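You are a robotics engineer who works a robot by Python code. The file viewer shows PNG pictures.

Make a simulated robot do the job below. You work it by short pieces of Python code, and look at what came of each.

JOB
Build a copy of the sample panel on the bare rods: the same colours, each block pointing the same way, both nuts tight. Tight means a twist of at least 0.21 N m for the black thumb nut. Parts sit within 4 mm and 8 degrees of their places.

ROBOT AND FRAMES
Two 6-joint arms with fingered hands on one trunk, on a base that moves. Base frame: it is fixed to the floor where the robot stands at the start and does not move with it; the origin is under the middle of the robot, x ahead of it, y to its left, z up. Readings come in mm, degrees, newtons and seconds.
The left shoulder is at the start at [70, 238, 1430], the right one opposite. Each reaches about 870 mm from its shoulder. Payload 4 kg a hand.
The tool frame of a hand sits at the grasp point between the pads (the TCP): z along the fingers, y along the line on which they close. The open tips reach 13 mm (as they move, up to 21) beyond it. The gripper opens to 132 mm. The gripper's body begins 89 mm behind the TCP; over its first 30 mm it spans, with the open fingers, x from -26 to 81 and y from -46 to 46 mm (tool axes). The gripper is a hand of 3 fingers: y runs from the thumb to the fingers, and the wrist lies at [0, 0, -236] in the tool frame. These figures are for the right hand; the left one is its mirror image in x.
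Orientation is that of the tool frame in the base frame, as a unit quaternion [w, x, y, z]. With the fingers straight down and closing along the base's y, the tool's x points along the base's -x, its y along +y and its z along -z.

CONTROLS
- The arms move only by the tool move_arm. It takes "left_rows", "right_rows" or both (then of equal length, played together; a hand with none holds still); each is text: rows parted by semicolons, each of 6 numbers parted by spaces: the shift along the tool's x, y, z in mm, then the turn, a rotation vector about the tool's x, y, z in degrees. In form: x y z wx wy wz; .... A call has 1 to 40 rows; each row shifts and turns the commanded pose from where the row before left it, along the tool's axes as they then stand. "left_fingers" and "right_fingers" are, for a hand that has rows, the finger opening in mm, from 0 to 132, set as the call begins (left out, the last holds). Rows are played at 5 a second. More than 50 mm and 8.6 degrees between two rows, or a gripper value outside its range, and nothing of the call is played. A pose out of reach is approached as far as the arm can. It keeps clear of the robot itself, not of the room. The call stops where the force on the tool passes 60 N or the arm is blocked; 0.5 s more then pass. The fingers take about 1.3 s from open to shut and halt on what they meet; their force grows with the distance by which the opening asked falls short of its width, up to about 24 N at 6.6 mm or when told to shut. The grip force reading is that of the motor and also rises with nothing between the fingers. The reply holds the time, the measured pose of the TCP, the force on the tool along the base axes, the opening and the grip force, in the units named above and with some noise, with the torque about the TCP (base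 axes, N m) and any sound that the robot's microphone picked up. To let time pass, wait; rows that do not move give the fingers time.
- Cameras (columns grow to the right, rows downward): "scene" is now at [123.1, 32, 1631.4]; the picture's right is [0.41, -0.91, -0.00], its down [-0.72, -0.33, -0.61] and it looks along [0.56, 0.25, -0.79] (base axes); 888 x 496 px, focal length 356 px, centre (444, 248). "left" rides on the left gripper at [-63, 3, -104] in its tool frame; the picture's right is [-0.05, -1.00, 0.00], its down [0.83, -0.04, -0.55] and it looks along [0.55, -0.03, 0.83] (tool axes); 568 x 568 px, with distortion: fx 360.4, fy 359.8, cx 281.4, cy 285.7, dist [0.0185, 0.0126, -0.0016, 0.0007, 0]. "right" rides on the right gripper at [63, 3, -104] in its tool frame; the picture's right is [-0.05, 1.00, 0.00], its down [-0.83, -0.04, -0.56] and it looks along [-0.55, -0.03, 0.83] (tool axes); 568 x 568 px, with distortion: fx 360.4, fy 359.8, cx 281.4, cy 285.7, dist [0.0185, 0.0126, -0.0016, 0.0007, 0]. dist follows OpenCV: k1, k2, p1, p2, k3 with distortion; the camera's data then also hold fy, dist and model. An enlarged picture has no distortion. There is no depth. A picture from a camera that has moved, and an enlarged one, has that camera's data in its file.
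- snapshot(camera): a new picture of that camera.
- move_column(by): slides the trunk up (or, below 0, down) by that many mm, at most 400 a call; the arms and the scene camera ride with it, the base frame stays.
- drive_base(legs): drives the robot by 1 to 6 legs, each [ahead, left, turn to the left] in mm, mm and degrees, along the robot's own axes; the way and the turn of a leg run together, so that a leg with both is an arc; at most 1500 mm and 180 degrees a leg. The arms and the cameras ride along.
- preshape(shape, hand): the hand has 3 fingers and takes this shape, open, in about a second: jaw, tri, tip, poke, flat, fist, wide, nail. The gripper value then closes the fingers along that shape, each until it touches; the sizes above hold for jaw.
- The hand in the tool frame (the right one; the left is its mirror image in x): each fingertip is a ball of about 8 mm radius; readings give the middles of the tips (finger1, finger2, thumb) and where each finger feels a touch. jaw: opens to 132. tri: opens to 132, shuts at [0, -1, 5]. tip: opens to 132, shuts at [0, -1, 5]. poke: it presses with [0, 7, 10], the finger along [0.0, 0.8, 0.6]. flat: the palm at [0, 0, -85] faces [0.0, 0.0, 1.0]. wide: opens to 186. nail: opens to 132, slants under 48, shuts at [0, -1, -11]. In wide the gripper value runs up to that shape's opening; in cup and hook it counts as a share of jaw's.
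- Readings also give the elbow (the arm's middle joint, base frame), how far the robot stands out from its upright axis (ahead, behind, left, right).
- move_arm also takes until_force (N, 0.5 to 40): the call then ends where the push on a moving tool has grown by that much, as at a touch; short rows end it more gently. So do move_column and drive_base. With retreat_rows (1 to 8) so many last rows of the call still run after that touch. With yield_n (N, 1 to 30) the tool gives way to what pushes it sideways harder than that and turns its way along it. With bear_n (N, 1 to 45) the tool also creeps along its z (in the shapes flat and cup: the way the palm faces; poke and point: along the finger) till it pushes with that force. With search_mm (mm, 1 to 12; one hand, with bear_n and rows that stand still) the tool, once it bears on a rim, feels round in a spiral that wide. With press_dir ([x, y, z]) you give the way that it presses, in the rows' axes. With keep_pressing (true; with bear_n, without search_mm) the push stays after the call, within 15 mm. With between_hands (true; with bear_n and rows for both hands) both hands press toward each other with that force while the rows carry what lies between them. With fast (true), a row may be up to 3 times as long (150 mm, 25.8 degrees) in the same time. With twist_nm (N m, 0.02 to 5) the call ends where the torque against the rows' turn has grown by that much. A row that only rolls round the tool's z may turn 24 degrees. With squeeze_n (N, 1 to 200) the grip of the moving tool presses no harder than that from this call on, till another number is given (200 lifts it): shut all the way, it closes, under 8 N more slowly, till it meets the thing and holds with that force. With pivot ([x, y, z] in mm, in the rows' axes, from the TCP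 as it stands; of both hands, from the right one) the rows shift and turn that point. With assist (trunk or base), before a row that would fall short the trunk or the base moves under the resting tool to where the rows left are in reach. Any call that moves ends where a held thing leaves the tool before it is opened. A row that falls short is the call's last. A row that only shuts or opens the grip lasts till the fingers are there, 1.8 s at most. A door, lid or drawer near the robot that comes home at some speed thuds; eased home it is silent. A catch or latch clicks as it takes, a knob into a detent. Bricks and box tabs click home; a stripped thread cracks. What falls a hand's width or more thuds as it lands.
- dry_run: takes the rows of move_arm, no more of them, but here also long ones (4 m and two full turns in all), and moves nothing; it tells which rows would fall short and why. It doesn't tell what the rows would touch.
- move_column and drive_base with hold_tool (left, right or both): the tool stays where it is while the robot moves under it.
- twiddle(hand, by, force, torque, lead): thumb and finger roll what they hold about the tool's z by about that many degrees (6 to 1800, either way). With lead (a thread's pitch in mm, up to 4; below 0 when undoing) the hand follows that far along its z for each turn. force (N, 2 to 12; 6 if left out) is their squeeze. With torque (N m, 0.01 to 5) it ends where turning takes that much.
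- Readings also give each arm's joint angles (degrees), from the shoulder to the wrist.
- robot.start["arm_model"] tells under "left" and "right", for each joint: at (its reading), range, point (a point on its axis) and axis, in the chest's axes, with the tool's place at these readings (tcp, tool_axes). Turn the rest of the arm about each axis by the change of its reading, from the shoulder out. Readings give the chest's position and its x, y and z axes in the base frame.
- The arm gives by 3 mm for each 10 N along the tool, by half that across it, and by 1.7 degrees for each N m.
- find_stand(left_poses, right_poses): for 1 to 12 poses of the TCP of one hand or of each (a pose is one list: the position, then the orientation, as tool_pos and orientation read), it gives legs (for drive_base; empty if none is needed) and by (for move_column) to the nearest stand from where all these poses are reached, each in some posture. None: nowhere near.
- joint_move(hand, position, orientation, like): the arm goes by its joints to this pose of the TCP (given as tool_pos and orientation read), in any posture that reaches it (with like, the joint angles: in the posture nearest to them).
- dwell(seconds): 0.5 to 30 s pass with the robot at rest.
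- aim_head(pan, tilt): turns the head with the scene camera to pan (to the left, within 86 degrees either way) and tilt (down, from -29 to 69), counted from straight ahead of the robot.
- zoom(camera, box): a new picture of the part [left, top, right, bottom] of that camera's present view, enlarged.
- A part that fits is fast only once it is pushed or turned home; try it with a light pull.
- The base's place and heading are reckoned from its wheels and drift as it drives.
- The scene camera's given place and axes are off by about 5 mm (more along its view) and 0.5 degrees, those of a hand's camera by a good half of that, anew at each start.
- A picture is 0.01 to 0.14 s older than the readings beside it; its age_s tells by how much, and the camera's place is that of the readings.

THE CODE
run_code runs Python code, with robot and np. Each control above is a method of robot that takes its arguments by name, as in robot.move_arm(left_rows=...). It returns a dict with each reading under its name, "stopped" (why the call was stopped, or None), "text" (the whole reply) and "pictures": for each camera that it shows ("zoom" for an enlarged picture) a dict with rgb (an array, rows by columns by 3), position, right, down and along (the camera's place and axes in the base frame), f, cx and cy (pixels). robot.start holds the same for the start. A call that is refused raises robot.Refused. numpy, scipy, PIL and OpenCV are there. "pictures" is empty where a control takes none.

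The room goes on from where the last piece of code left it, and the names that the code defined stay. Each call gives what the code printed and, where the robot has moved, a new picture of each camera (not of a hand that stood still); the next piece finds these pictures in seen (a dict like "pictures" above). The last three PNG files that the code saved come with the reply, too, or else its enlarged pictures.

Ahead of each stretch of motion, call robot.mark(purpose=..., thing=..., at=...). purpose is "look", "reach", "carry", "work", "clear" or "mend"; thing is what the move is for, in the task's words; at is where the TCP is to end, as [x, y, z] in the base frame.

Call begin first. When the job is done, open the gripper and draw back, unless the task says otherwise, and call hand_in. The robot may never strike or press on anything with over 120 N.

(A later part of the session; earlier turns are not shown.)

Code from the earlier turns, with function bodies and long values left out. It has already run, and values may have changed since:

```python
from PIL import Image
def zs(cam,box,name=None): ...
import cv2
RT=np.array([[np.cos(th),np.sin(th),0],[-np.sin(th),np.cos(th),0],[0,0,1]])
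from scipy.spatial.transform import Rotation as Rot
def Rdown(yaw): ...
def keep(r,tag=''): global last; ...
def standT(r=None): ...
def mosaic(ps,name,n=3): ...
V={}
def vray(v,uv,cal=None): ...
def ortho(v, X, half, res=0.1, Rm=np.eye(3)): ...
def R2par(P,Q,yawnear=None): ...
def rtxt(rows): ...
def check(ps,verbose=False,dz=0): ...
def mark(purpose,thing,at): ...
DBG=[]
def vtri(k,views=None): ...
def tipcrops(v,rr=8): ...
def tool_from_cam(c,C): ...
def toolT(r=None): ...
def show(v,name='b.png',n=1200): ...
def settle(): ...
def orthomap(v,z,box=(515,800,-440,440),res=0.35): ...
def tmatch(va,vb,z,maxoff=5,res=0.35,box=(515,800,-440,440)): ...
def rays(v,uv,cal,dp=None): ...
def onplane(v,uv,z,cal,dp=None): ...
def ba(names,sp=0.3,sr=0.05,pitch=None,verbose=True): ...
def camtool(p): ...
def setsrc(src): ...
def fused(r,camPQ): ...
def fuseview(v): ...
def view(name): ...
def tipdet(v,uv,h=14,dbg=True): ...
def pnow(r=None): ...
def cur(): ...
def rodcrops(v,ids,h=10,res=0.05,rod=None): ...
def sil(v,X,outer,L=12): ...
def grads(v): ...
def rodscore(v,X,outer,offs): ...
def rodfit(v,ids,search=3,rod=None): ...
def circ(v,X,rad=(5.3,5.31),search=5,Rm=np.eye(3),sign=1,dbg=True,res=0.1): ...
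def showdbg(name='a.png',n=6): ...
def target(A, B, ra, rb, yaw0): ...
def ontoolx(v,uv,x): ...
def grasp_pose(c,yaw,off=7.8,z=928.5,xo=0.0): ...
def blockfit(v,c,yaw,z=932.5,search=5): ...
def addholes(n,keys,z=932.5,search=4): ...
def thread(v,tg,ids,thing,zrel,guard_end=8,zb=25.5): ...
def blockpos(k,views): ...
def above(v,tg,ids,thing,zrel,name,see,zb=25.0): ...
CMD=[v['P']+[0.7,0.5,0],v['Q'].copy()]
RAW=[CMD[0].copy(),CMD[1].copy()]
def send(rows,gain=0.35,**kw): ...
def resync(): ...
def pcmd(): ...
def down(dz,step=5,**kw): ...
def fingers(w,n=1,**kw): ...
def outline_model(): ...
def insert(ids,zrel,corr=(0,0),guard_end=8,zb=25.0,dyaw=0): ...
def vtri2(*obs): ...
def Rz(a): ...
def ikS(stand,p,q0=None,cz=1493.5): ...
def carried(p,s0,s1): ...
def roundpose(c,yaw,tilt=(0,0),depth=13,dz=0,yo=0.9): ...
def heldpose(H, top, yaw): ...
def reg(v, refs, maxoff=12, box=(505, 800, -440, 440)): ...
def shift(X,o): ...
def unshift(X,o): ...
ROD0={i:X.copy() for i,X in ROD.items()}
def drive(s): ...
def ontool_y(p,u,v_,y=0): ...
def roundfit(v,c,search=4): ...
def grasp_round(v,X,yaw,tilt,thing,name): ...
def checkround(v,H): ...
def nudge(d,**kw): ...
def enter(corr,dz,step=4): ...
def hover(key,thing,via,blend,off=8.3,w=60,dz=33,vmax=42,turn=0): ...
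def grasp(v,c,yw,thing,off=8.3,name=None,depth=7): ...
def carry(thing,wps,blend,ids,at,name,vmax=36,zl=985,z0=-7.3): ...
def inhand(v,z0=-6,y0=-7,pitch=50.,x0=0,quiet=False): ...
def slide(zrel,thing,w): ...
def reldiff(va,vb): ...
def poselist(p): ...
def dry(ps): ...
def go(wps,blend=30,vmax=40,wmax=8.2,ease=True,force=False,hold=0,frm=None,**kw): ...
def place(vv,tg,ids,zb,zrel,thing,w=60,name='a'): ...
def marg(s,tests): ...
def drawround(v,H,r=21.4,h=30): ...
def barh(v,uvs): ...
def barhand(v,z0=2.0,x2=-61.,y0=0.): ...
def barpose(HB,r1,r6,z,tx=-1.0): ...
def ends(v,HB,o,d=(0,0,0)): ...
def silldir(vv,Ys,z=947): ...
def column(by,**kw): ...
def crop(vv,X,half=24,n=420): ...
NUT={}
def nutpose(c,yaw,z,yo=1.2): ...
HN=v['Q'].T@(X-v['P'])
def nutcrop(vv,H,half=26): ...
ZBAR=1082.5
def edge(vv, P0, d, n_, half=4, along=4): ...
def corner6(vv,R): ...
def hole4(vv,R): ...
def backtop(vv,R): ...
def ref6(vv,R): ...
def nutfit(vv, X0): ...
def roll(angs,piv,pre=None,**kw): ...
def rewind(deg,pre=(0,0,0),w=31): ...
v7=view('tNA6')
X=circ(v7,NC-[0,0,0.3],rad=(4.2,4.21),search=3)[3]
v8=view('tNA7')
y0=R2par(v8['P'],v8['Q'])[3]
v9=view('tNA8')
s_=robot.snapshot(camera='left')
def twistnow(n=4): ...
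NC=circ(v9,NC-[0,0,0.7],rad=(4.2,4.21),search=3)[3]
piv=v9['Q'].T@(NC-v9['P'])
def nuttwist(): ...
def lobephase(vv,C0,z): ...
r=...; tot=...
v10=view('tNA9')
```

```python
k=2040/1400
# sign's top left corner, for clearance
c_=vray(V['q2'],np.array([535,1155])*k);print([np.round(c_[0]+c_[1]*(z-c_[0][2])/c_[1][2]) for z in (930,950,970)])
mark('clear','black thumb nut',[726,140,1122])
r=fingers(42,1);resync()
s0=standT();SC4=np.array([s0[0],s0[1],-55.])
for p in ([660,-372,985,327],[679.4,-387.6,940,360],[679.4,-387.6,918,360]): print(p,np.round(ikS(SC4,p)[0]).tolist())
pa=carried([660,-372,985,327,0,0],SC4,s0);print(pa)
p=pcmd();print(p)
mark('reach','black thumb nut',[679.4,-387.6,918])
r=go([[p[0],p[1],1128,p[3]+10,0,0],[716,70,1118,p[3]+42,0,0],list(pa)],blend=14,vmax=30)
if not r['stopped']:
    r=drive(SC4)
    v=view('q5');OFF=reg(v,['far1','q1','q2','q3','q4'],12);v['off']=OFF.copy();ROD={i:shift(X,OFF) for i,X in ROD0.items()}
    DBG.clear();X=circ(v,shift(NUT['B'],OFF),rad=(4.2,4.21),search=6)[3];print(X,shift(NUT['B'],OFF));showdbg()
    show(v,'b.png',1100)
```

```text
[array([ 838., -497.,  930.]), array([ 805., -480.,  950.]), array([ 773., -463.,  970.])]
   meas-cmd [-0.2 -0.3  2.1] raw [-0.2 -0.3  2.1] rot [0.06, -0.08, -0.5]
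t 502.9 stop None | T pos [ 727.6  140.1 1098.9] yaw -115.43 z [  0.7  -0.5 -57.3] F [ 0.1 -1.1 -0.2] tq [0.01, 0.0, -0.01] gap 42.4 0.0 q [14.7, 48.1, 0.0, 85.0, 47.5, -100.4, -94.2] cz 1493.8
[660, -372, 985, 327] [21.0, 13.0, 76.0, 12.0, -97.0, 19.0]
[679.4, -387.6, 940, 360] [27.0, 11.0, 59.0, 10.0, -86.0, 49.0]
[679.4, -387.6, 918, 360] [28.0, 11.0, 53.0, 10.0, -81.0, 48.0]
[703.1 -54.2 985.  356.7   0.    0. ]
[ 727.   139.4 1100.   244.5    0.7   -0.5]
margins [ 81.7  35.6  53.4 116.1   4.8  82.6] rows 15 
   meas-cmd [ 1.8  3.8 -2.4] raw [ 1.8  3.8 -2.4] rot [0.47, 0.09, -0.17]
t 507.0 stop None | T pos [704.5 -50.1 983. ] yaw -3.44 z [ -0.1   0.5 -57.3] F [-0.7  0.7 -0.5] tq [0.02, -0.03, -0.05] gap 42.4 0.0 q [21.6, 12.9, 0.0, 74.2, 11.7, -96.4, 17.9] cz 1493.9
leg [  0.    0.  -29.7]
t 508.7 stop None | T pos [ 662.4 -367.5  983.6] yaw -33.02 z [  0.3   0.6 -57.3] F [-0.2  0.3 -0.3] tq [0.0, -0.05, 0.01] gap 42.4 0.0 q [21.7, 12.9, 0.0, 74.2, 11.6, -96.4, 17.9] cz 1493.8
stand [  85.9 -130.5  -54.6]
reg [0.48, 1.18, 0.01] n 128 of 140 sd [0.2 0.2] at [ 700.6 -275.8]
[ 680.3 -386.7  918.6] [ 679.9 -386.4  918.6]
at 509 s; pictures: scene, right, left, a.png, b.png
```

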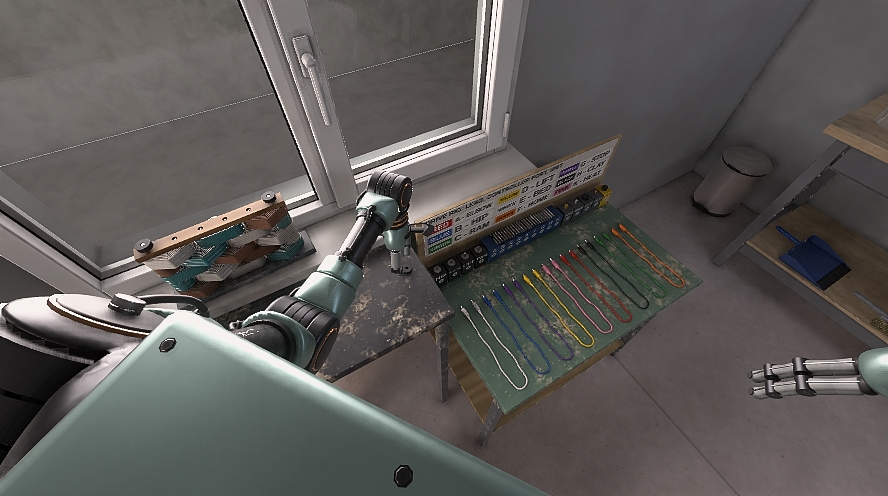

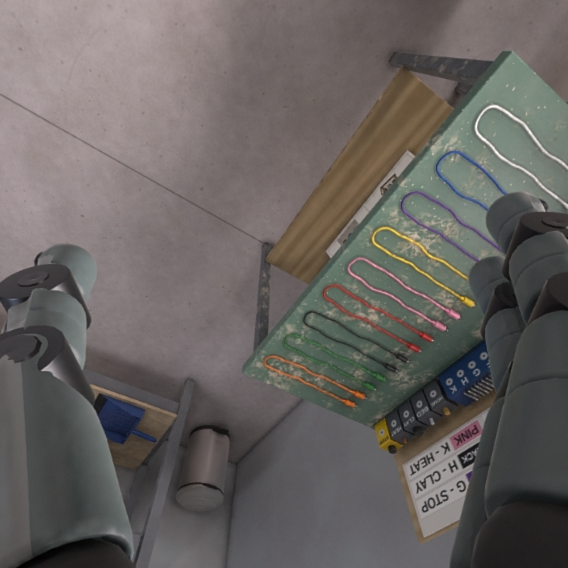

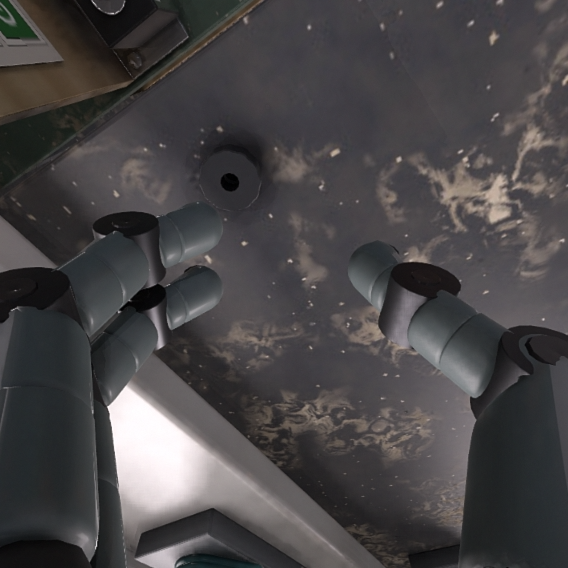

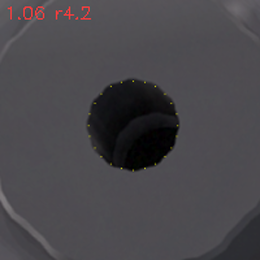

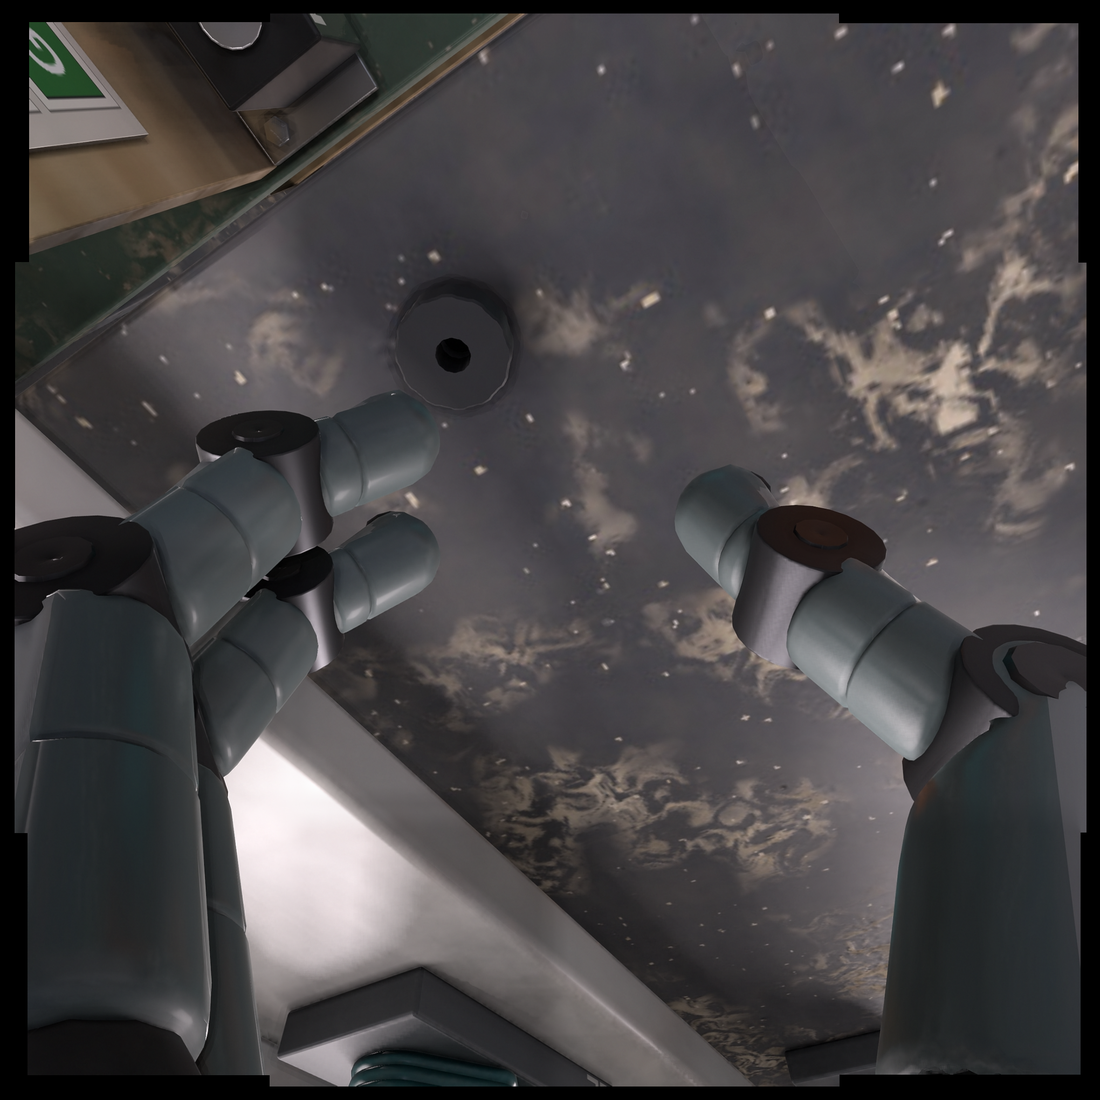

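```python
NB=X.copy();YN=360.
CMD[0]=CMD[0]+0.5*(v['P']-CMD[0]);w_=Rot.from_matrix(v['Q']@CMD[1].T).as_rotvec();CMD[1]=Rot.from_rotvec(0.6*w_).as_matrix()@CMD[1]
mark('reach','black thumb nut',nutpose(NB,YN,918))
r=go([nutpose(NB,YN,940)],vmax=18)
v=view('pNB');DBG.clear();X=circ(v,NB,rad=(4.2,4.21),search=5)[3];print(X,NB,v['Q'].T@(X-v['P']),R2par(v['P'],v['Q']));NB=X
CMD[0]=CMD[0]+0.4*(v['P']-CMD[0])
r=go([nutpose(NB,YN,918.4,1.5)],vmax=9,until_force=3.5)
v=view('pNB2');X=circ(v,NB,rad=(4.2,4.21),search=5)[3];t_=v['Q'].T@(X-v['P']);print(X,NB,t_)
if not r['stopped'] and abs(t_[0])<2.2 and abs(t_[1]-1.5)<2.5 and -3<t_[2]<1:
    r=fingers(14,1,squeeze_n=11)
    v=view('gNB');X=circ(v,X,rad=(4.2,4.21),search=4)[3];HN=v['Q'].T@(X-v['P']);print(X,HN,R2par(v['P'],v['Q']))
    Image.fromarray(nutcrop(v,HN)).save('b.png')
showdbg()
s0=standT();SD3=np.array([s0[0],s0[1],-24.])
for p in ([690,135,1126,500],[715,250,1126,518],[727,362,1123,535],[728,390,1113,535],[728,390,1098,535],[728,390,1098,210]): print(p,np.round(ikS(SD3,p)[0]).tolist(),round(ikS(SD3,p)[1],1))
```

```text
margins [ 88.4  34.5  54.8 152.6  19.7 123.8] rows 6 
   meas-cmd [ 1.2  1.7 -0.8] raw [ 3.6  3.6 -2.5] rot [0.02, 0.28, -0.12]
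t 510.2 stop None | T pos [ 679.7 -385.5  937.5] yaw -0.07 z [ -0.3   0.1 -57.3] F [-0.3 -0.1  0.4] tq [0.01, 0.01, -0.01] gap 42.4 0.0 q [27.6, 11.6, 0.0, 57.5, 10.6, -85.7, 48.1] cz 1494.0
[ 680.2 -387.2  918.6] [ 680.3 -386.7  918.6] [-2.3  0.  20.6] [ 680.3 -384.9  939.2  359.9   -0.3    0. ]
margins [ 94.   33.7  49.4 153.9  30.3 123.9] rows 4 
   meas-cmd [ 2.2  0.7 -1.6] raw [ 5.3  3.8 -3.8] rot [-0.01, 0.36, -0.16]
t 511.5 stop None | T pos [ 680.4 -387.2  916.1] yaw -0.07 z [ -0.4  -0.  -57.3] F [ 0.2 -0.1  0.1] tq [0.02, 0.02, 0.01] gap 42.4 0.0 q [29.3, 10.9, 0.0, 50.8, 9.9, -80.8, 47.3] cz 1494.0
[ 681.  -386.5  918.6] [ 680.2 -387.2  918.6] [ 0.   0.  -1.8]
   meas-cmd [ 1.3  0.6 -1. ] raw [ 5.1  3.9 -3.7] rot [-0.03, 0.16, -0.09]
t 512.7 stop None | T pos [ 680.3 -387.2  916.3] yaw -0.07 z [ -0.3  -0.  -57.3] F [-0.4 -0.4  1. ] tq [0.02, 0.0, -0.03] gap 19.9 11.2 q [29.2, 10.9, 0.0, 50.9, 9.9, -80.8, 47.4] cz 1494.0
   !! left_touch: [[-8.3, 12.2, 5.4], [7.2, 13.7, 4.3], [-0.4, -11.7, 4.4]]
[ 682.  -386.1  918.6] [ 0.2  1.3 -1.7] [ 680.8 -386.4  916.9  359.9   -0.3   -0. ]
[690, 135, 1126, 500] [9.0, 53.0, 97.0, 54.0, -103.0, 170.0] 0.0
[715, 250, 1126, 518] [4.0, 67.0, 82.0, 67.0, -91.0, 175.0] 0.0
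[727, 362, 1123, 535] [8.0, 69.0, 60.0, 68.0, -87.0, 172.0] 0.0
[728, 390, 1113, 535] [13.0, 67.0, 52.0, 64.0, -87.0, 164.0] 0.0
[728, 390, 1098, 535] [14.0, 65.0, 50.0, 62.0, -86.0, 163.0] 0.0
[728, 390, 1098, 210] [14.0, 65.0, 50.0, 62.0, -86.0, -162.0] 0.0
at 513 s; pictures: scene, left, b.png, a.png
```

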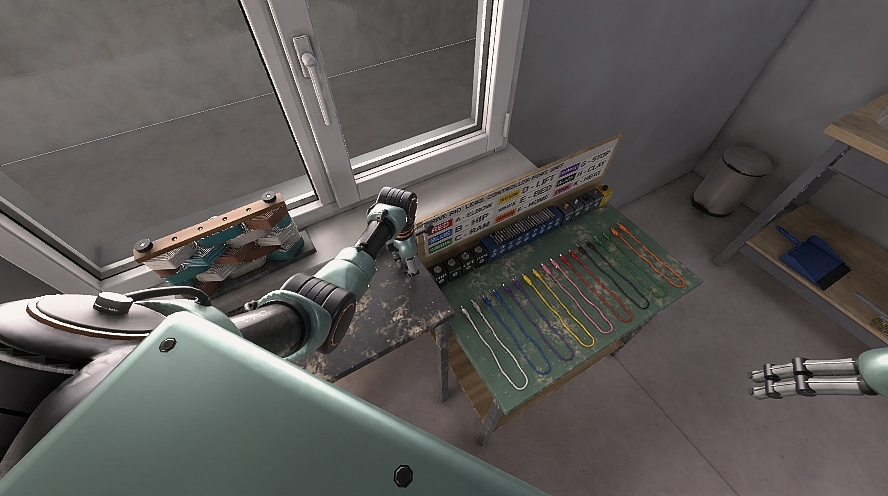

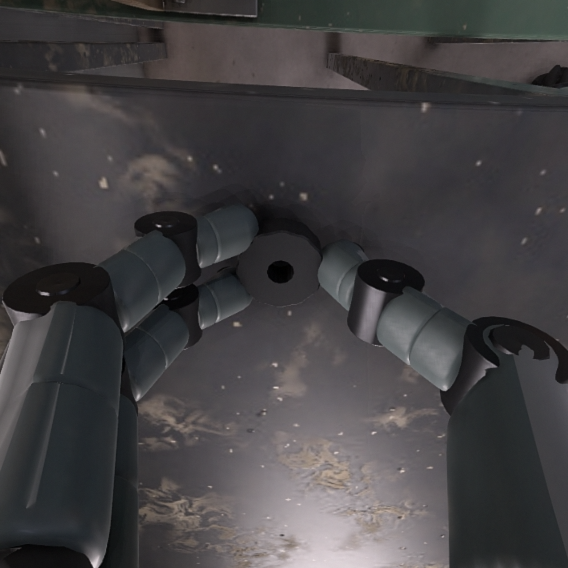

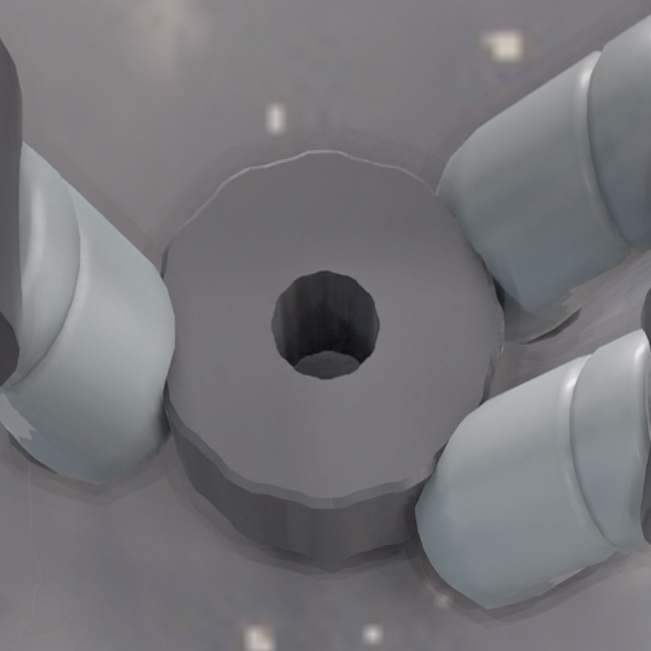

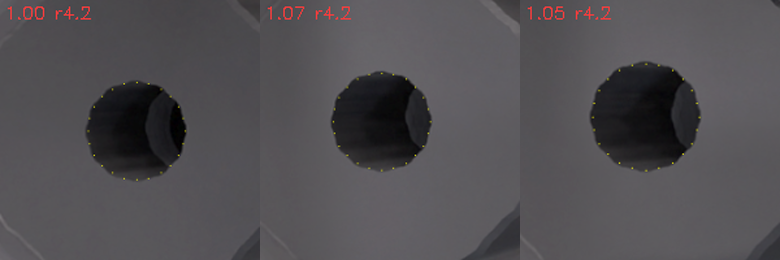

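```python
SD3=np.array([s0[0],s0[1],-24.5])
via=[692,135,1128,485,0,0];pa=carried(via,SD3,standT());print(pa);p=pcmd()
mark('carry','black thumb nut',[728,390,1113])
r=go([[p[0],p[1],965,p[3]+13,0,0],list(pa)],blend=25,vmax=26)
if not r['stopped']:
    r=drive(SD3)
    v=view('hNB');OFF=reg(v,['v1','v2','v3','a3','h5'],14);v['off']=OFF.copy();ROD={i:shift(X,OFF) for i,X in ROD0.items()}
    DBG.clear()
    Xn=circ(v,v['P']+v['Q']@HN,rad=(4.2,4.21),search=4,Rm=v['Q']@np.diag([1,-1,-1.]))[3];print('nut in hand',v['Q'].T@(Xn-v['P']),R2par(v['P'],v['Q']))
    X6=circ(v,ROD[6],rad=(2.85,3.05),search=3,sign=0)[3];print(X6,ROD[6],ROD[1])
    showdbg();show(v,'b.png',1100);Image.fromarray(nutcrop(v,HN)).save('c.png')
    for p in ([715,250,1126,503],[728,362,1123,522],[728,390,1113,530],[728,390,1098,205]): print(p,np.round(ikS(standT(),p)[0]).tolist(),round(ikS(standT(),p)[1],1))
```

```text
[ 743.4 -204.8 1128.   454.9    0.     0. ]
margins [ 75.3  34.1  48.5 109.1   9.8  18.1] rows 13 
   meas-cmd [-1.3  0.2 -4. ] raw [ 3.9  2.1 -6. ] rot [-0.01, -0.18, -0.02]
t 515.8 stop None | T pos [ 742.8 -205.5 1123.8] yaw 94.79 z [  0.2  -0.  -57.3] F [ 0.5 -0.3 -0.7] tq [-0.01, 0.04, 0.01] gap 19.4 10.6 q [8.8, 53.9, 0.0, 95.9, 54.6, -102.0, 154.2] cz 1493.6
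   !! left_touch: [[-8.3, 12.9, 4.3], [7.6, 14.0, 4.8], [-0.1, -11.6, 3.2]]
leg [ 0.   0.  30.1]
t 517.8 stop None | T pos [ 697.6  120.2 1124.5] yaw 123.43 z [  0.1   0.1 -57.3] F [ 1.2 -0.6 -0.5] tq [0.02, 0.0, 0.01] gap 19.4 11.2 q [8.8, 53.8, 0.0, 95.9, 54.5, -102.0, 154.1] cz 1494.3
stand [  80.9 -133.2  -25.7]
   !! left_touch: [[-7.6, 12.8, 5.6], [8.7, 13.9, 4.7], [0.0, -11.8, 3.4]]
reg [2.66, -5.7, -0.48] n 186 of 190 sd [0.4 0.2] at [689.2   8.4]
nut in hand [ 0.1  1.4 -1.7] [ 696.7  120.3 1125.2  483.5    0.1    0.1]
[ 725.9  138.7 1098.3] [ 725.6  138.3 1098.3] [ 727.7  388.3 1098.3]
[715, 250, 1126, 503] [-2.0, 73.0, 81.0, 73.0, -85.0, 161.0] 0.1
[728, 362, 1123, 522] [5.0, 72.0, 59.0, 72.0, -85.0, 158.0] 0.0
[728, 390, 1113, 530] [10.0, 69.0, 50.0, 67.0, -85.0, 159.0] 0.0
[728, 390, 1098, 205] [12.0, 67.0, 48.0, 65.0, -84.0, -168.0] 0.0
at 518 s; pictures: scene, right, left, a.png, b.png, c.png
```

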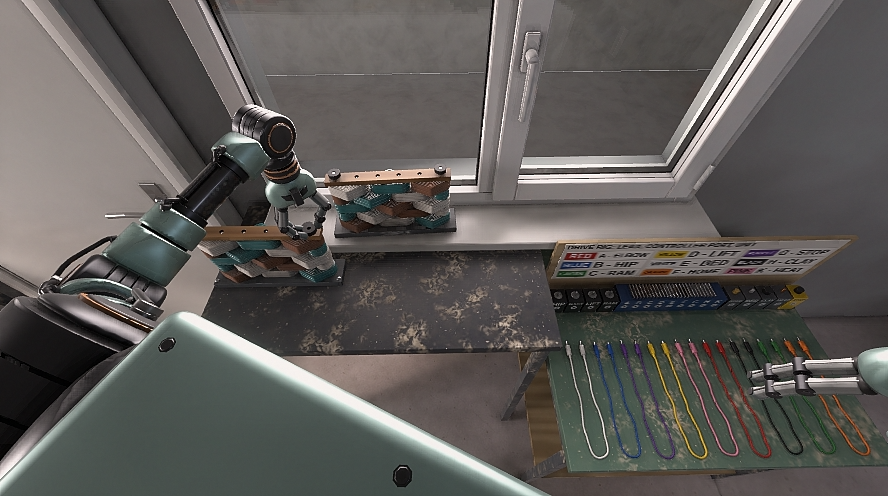

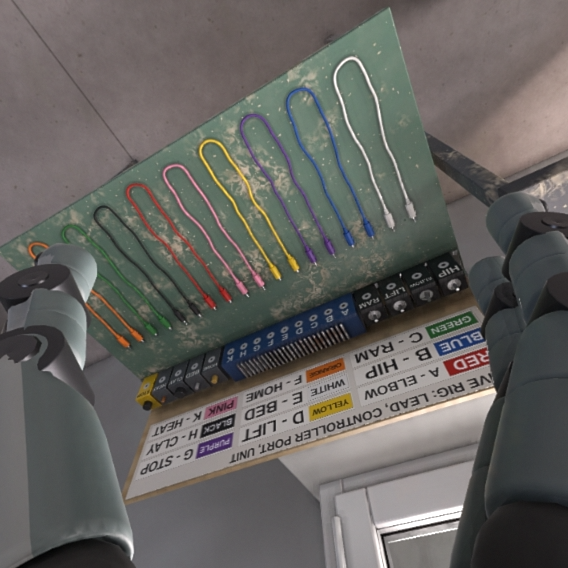

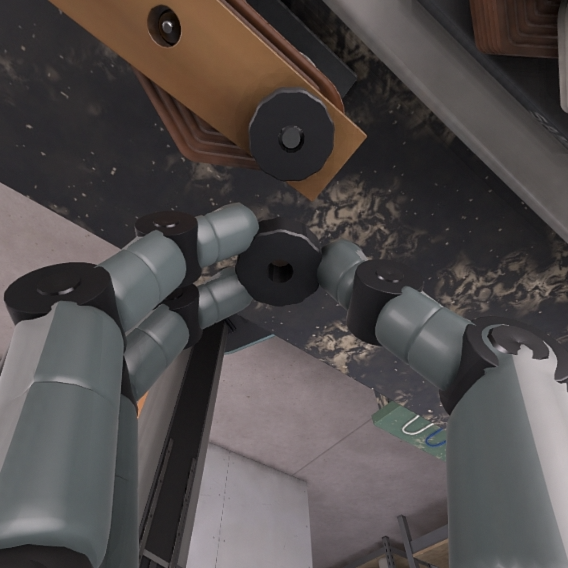

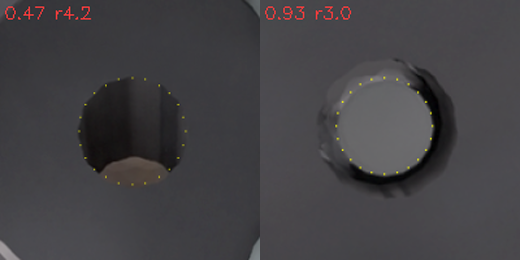

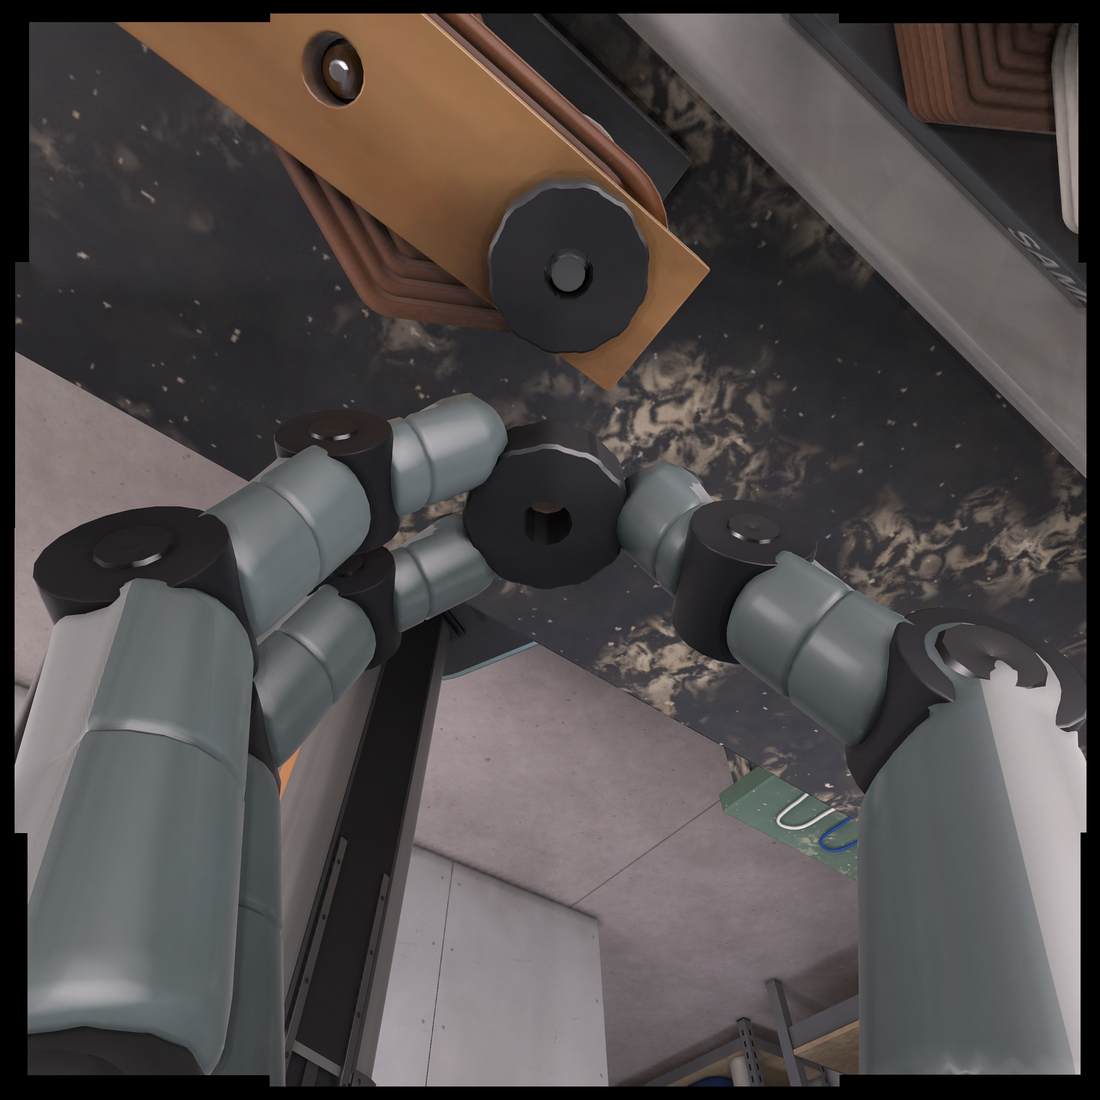

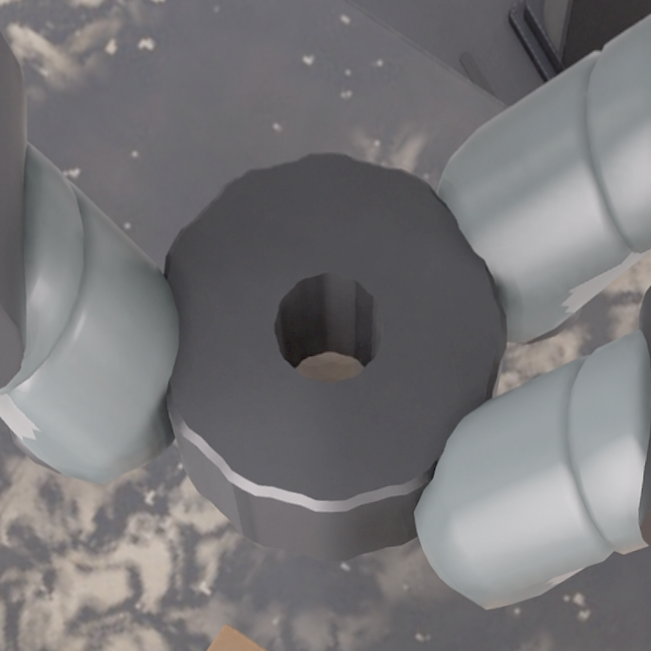

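```python
CMD[0]=CMD[0]+0.6*(v['P']-CMD[0])
mark('carry','black thumb nut',[728,389,1113])
r=go([[722,240,1125,503,0,0],[728,366,1121,527,0,0]],blend=40,vmax=34)
v=view('hNB2');DBG.clear();rf=rodfit(v,[1]);R1=circ(v,rf[1],rad=(2.85,3.05),search=2,sign=0)[3];print(R1,R2par(v['P'],v['Q']))
Xn=circ(v,v['P']+v['Q']@HN,rad=(4.2,4.21),search=3,Rm=v['Q']@np.diag([1,-1,-1.]))[3];print('nut in hand',v['Q'].T@(Xn-v['P']))
showdbg();show(v,'b.png',1100)
```

```text
margins [67.5 75.2 50.3 91.5 14.7 10.2] rows 9 
   meas-cmd [ 2.1  1.8 -3.6] raw [ 5.9  5.5 -7.5] rot [0.09, -0.21, -0.2]
t 520.1 stop None | T pos [ 730.6  367.4 1117.6] yaw 166.79 z [  0.2   0.1 -57.3] F [-0.3  0.1 -0.2] tq [-0.01, 0.02, 0.0] gap 19.4 11.0 q [7.2, 70.4, 0.0, 55.8, 69.7, -84.8, 160.6] cz 1495.5
   !! left_touch: [[-7.9, 14.0, 4.5], [6.8, 14.0, 5.3], [-0.2, -13.1, 4.0]]
rod 1 [ 727.1  389.5 1098.3] d [-0.65, 1.2] score 0.50
[ 727.1  389.4 1098.3] [ 730.1  367.8 1117.4  526.8    0.2    0.1]
nut in hand [-0.6  1.5 -1.7]
at 520 s; pictures: scene, left, a.png, b.png
```

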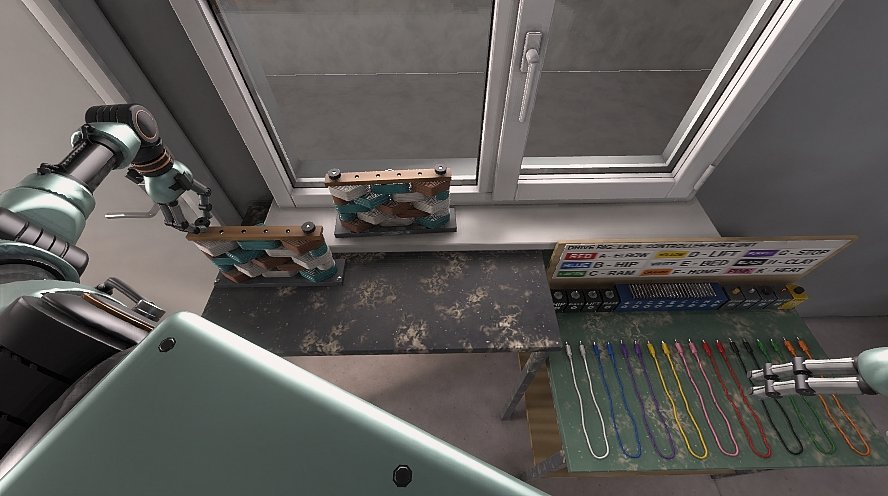

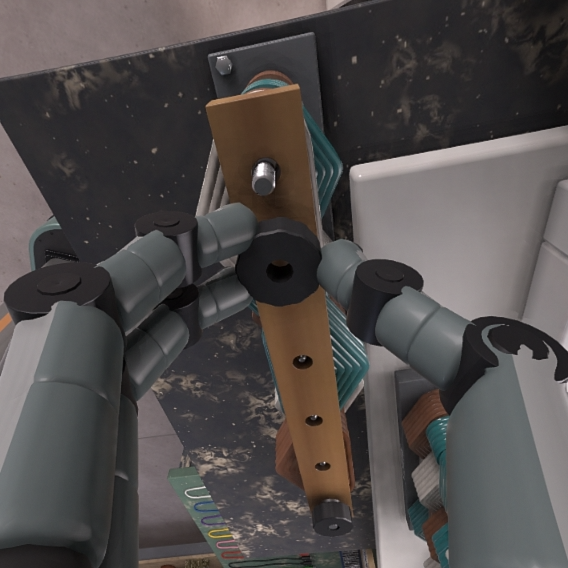

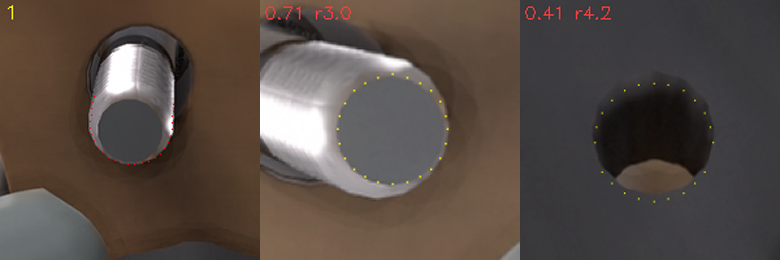

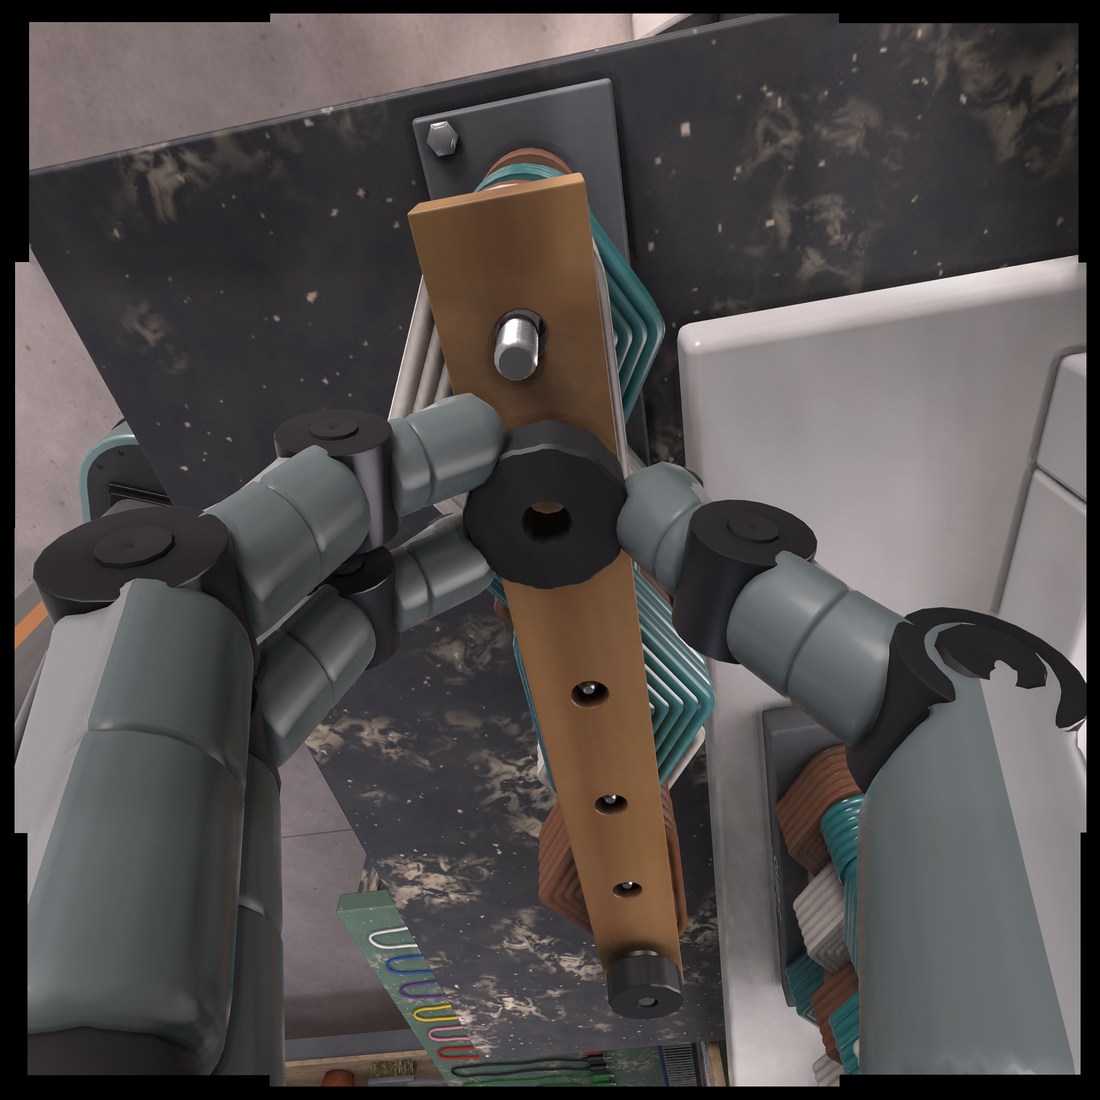

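```python
def ref1(vv,R):
    a=edge(vv,[R[0]-16,R[1]+21,ZBAR],[-1,0,0],[0,1,0],along=2.5);b=edge(vv,[R[0]+9,R[1]+25,ZBAR-13],[0,1,0],[1,0,0],along=4)
    print('  edges',a,b);return np.array([-a[0],b[0],0])
g0=ref1(v,R1);print(g0-R1)
HNc=np.array([0.1,1.4,14.6]);yw=534.
CMD[0]=v['P'].copy();CMD[1]=v['Q'].copy();RAW[:]=[CMD[0].copy(),CMD[1].copy()]
tgt=R1-Rdown(yw)@HNc+[0,0,4.0];print(tgt)
mark('carry','black thumb nut',tgt-[0,0,14])
r=go([[tgt[0],tgt[1],tgt[2],yw,0,0]],vmax=10)
v2=view('aNB');g1=ref1(v2,R1);print('frame change',g1-g0,reldiff(v,v2))
W=v2['P']+v2['Q']@HNc;e=W-(R1+g1-g0);print('nut bottom minus rod tip',e,R2par(v2['P'],v2['Q']))
show(v2,'b.png',1100)
```

```text
edges (-711.819601092918, -28.8) (414.59039022051394, -47.9)
[  -15.2    25.2 -1098.3]
[ 728.5  389.3 1116.9]
margins [75.  77.6 47.3 96.  29.2  9.7] rows 4 
   meas-cmd [-2.2 -1.9  1.4] raw [-2.2 -1.9  1.4] rot [-0.13, 0.09, 0.07]
t 521.9 stop None | T pos [ 728.   386.8 1116.8] yaw 174.11 z [ -0.1  -0.1 -57.3] F [-0.1 -0.3  0.1] tq [0.0, 0.02, -0.02] gap 19.4 11.0 q [9.1, 70.4, 0.0, 51.2, 69.2, -85.2, 163.6] cz 1495.5
   !! left_touch: [[-8.8, 13.0, 5.3], [8.6, 14.0, 4.8], [0.0, -12.3, 4.1]]
  edges (-712.099601092918, -9.8) (413.6703902205139, -30.1)
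texture 92 [ 0.4 -0.6] [0.3 0.2]
frame change [ 0.3 -0.9  0. ] [ 0.4 -0.6]
nut bottom minus rod tip [-2.5 -1.   5.4] [ 726.3  387.4 1118.3  534.1   -0.1   -0.1]
at 522 s; pictures: scene, left, b.png
```

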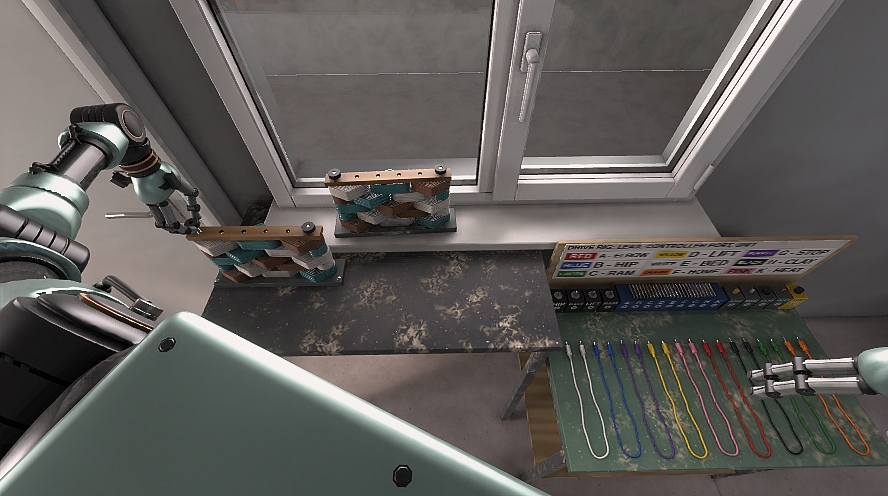

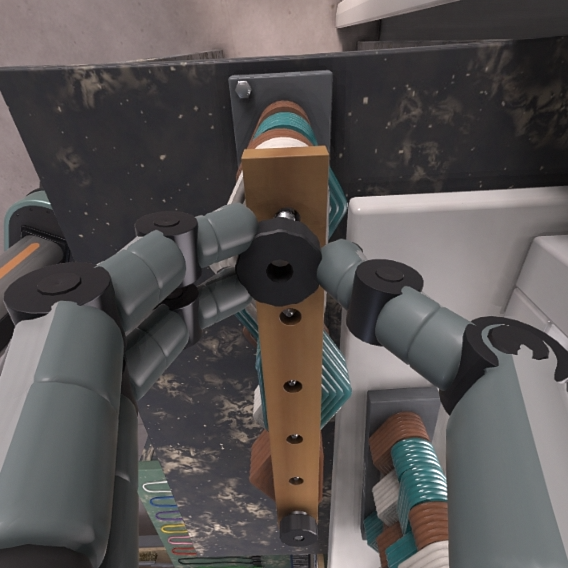

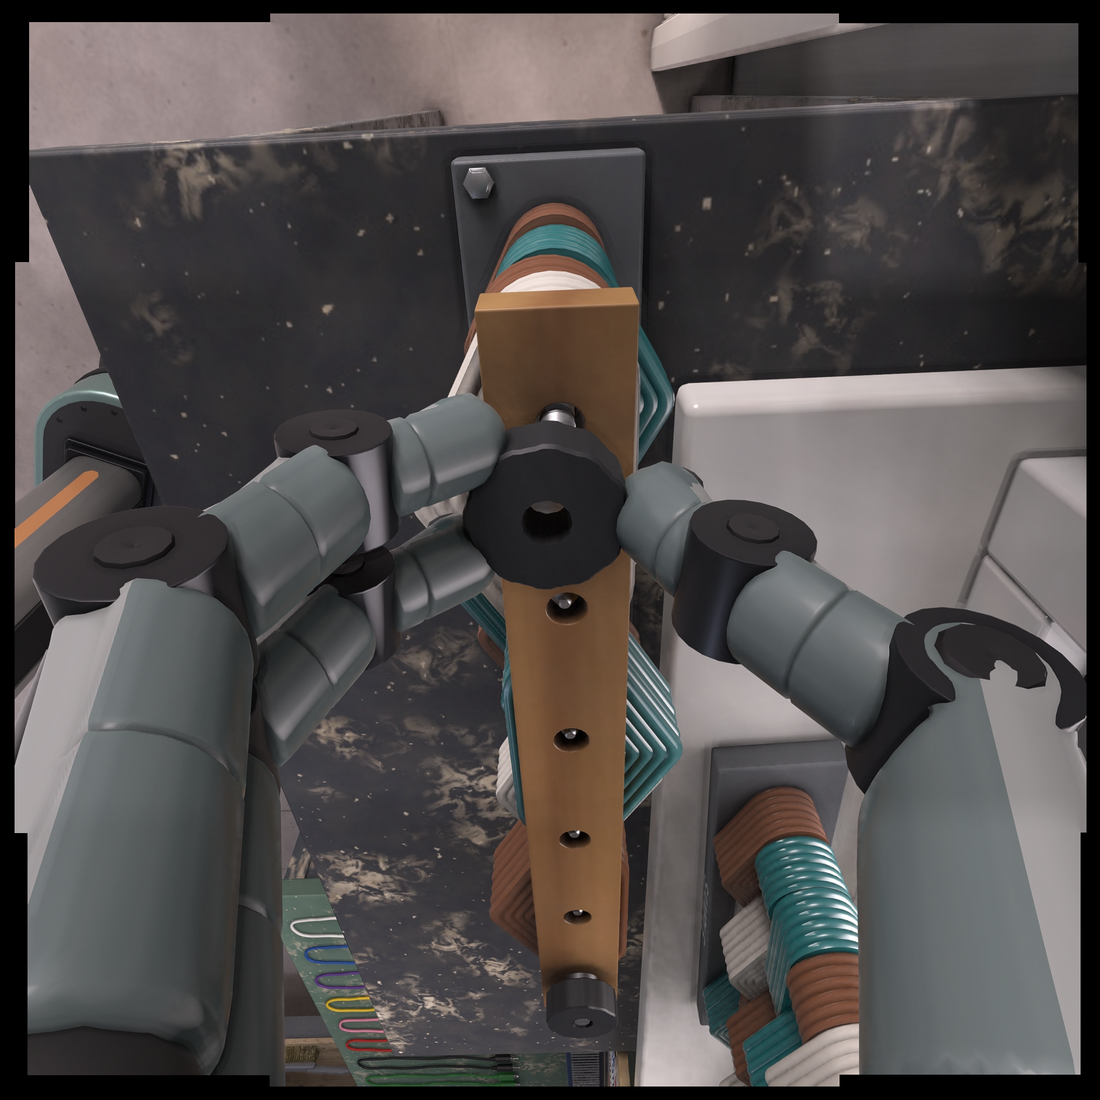

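```python
r=nudge([2.3,0.9,-2.5])
v3=view('aNB2');g2=ref1(v3,R1);W=v3['P']+v3['Q']@HNc;e=W-(R1+g2-g0);print(g2-g0,e,R2par(v3['P'],v3['Q']))
if np.linalg.norm(e[:2])<1.6:
    corr=-0.8*e[:2] if np.linalg.norm(e[:2])>0.6 else np.zeros(2)
    Q=CMD[1];rows=[np.r_[Q.T@np.array([corr[0],corr[1],-0.5]),0,0,0]]+[np.r_[Q.T@np.array([0,0,-1.5]),0,0,0]]*10
    r=send(rows,gain=0.1,until_force=3.5)
    v4=view('aNB3');W=v4['P']+v4['Q']@HNc;print(W-(R1+ref1(v4,R1)-g0),R2par(v4['P'],v4['Q']))
    Image.fromarray(nutcrop(v4,HN)).save('b.png')
p=zs('scene',[160,200,220,250],'c.png')
```

```text
meas-cmd [-2.7 -1.3  2.5] raw [-3.4 -2.   3. ] rot [-0.15, 0.07, 0.06]
t 522.4 stop None | T pos [ 728.4  387.3 1116.5] yaw 174.11 z [ -0.2  -0.1 -57.3] F [ 0.1 -0.3 -0.2] tq [0.01, 0.01, -0.01] gap 19.4 11.4 q [10.0, 69.9, 0.0, 50.5, 68.2, -85.3, 163.1] cz 1495.5
   !! left_touch: [[-8.5, 11.7, 4.9], [8.2, 14.0, 4.7], [-0.4, -12.1, 4.1]]
  edges (-712.299601092918, -9.6) (413.91039022051393, -27.1)
[ 0.5 -0.7  0. ] [-1.6 -0.4  4.5] [ 727.4  388.2 1117.4  534.1   -0.1   -0.2]
at 522 s; pictures: scene, c.png
```

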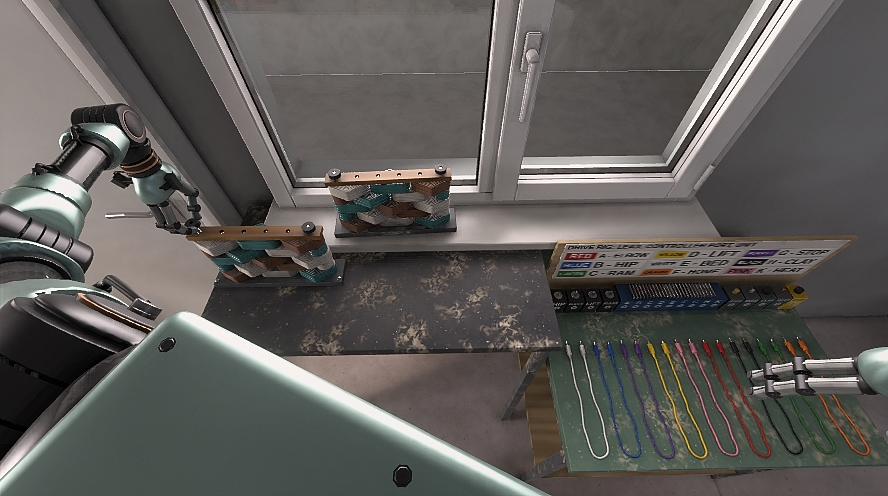

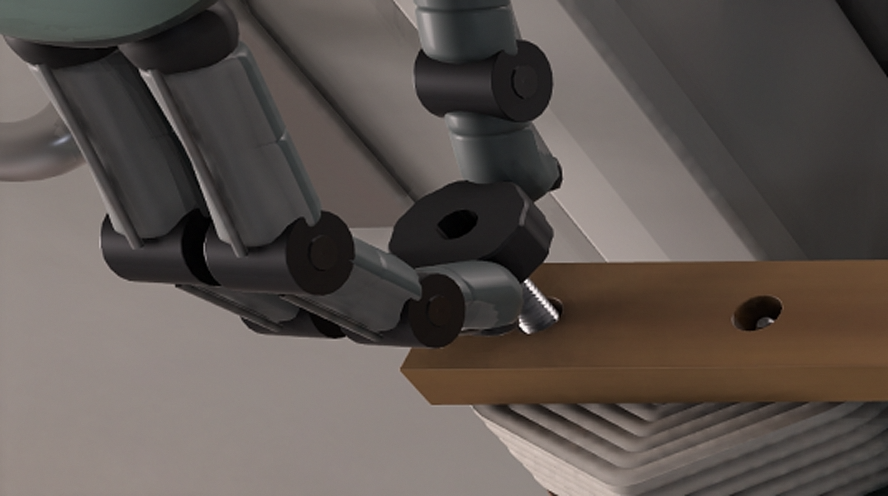

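```python
r=nudge([1.4,0.3,-2.2])
v3=view('aNB2');g2=ref1(v3,R1);W=v3['P']+v3['Q']@HNc;e=W-(R1+g2-g0);print(g2-g0,e,R2par(v3['P'],v3['Q']))
if np.linalg.norm(e[:2])<1.3:
    corr=-0.7*e[:2] if np.linalg.norm(e[:2])>0.6 else np.zeros(2)
    Q=CMD[1];rows=[np.r_[Q.T@np.array([corr[0],corr[1],-0.8]),0,0,0]]+[np.r_[Q.T@np.array([0,0,-1.5]),0,0,0]]*10
    r=send(rows,gain=0.1,until_force=3.5)
    v4=view('aNB3');W=v4['P']+v4['Q']@HNc;print(W-(R1+ref1(v4,R1)-g0),R2par(v4['P'],v4['Q']))
    Image.fromarray(nutcrop(v4,HN)).save('b.png')
p=zs('scene',[160,200,220,250],'c.png')
```

```text
meas-cmd [-2.  -1.   1.1] raw [-2.7 -1.7  1.6] rot [-0.15, 0.11, 0.09]
t 523.0 stop None | T pos [ 730.7  388.7 1112.8] yaw 174.11 z [ -0.2  -0.1 -57.3] F [-0.4 -0.1  0.5] tq [0.01, -0.06, 0.0] gap 19.4 10.7 q [11.9, 68.8, 0.0, 49.1, 66.4, -85.7, 162.2] cz 1495.5
   !! left_touch: [[-8.7, 12.9, 5.0], [8.9, 13.8, 4.5], [0.3, -12.6, 3.2]]
  edges (-712.419601092918, -14.0) (414.15039022051394, -27.4)
[ 0.6 -0.4  0. ] [ 0.3 -0.1  0.9] [ 729.4  388.8 1113.8  534.1   -0.1   -0.2]
t 525.6 stop stopped in row 11 (left hand): the force on the tool changed by as much as was asked; the commanded pose now lies on the row's line, as far along as the tool got | T pos [ 730.7  389.1 1102.2] yaw 174.11 z [ -0.1  -0.1 -57.3] F [-1.2  2.   1.1] tq [0.04, 0.04, 0.01] gap 19.2 10.9 q [13.3, 67.2, 0.0, 47.3, 64.3, -85.1, 161.2] cz 1494.1
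   !! left_touch: [[-8.5, 12.9, 5.4], [7.3, 13.9, 4.6], [0.3, -12.3, 3.8]]
  edges (-712.939601092918, -11.4) (414.03039022051394, -30.6)
[ -0.1   0.6 -10.5] [ 729.5  389.4 1102.4  534.1   -0.1   -0.1]
at 526 s; pictures: scene, left, b.png, c.png
```

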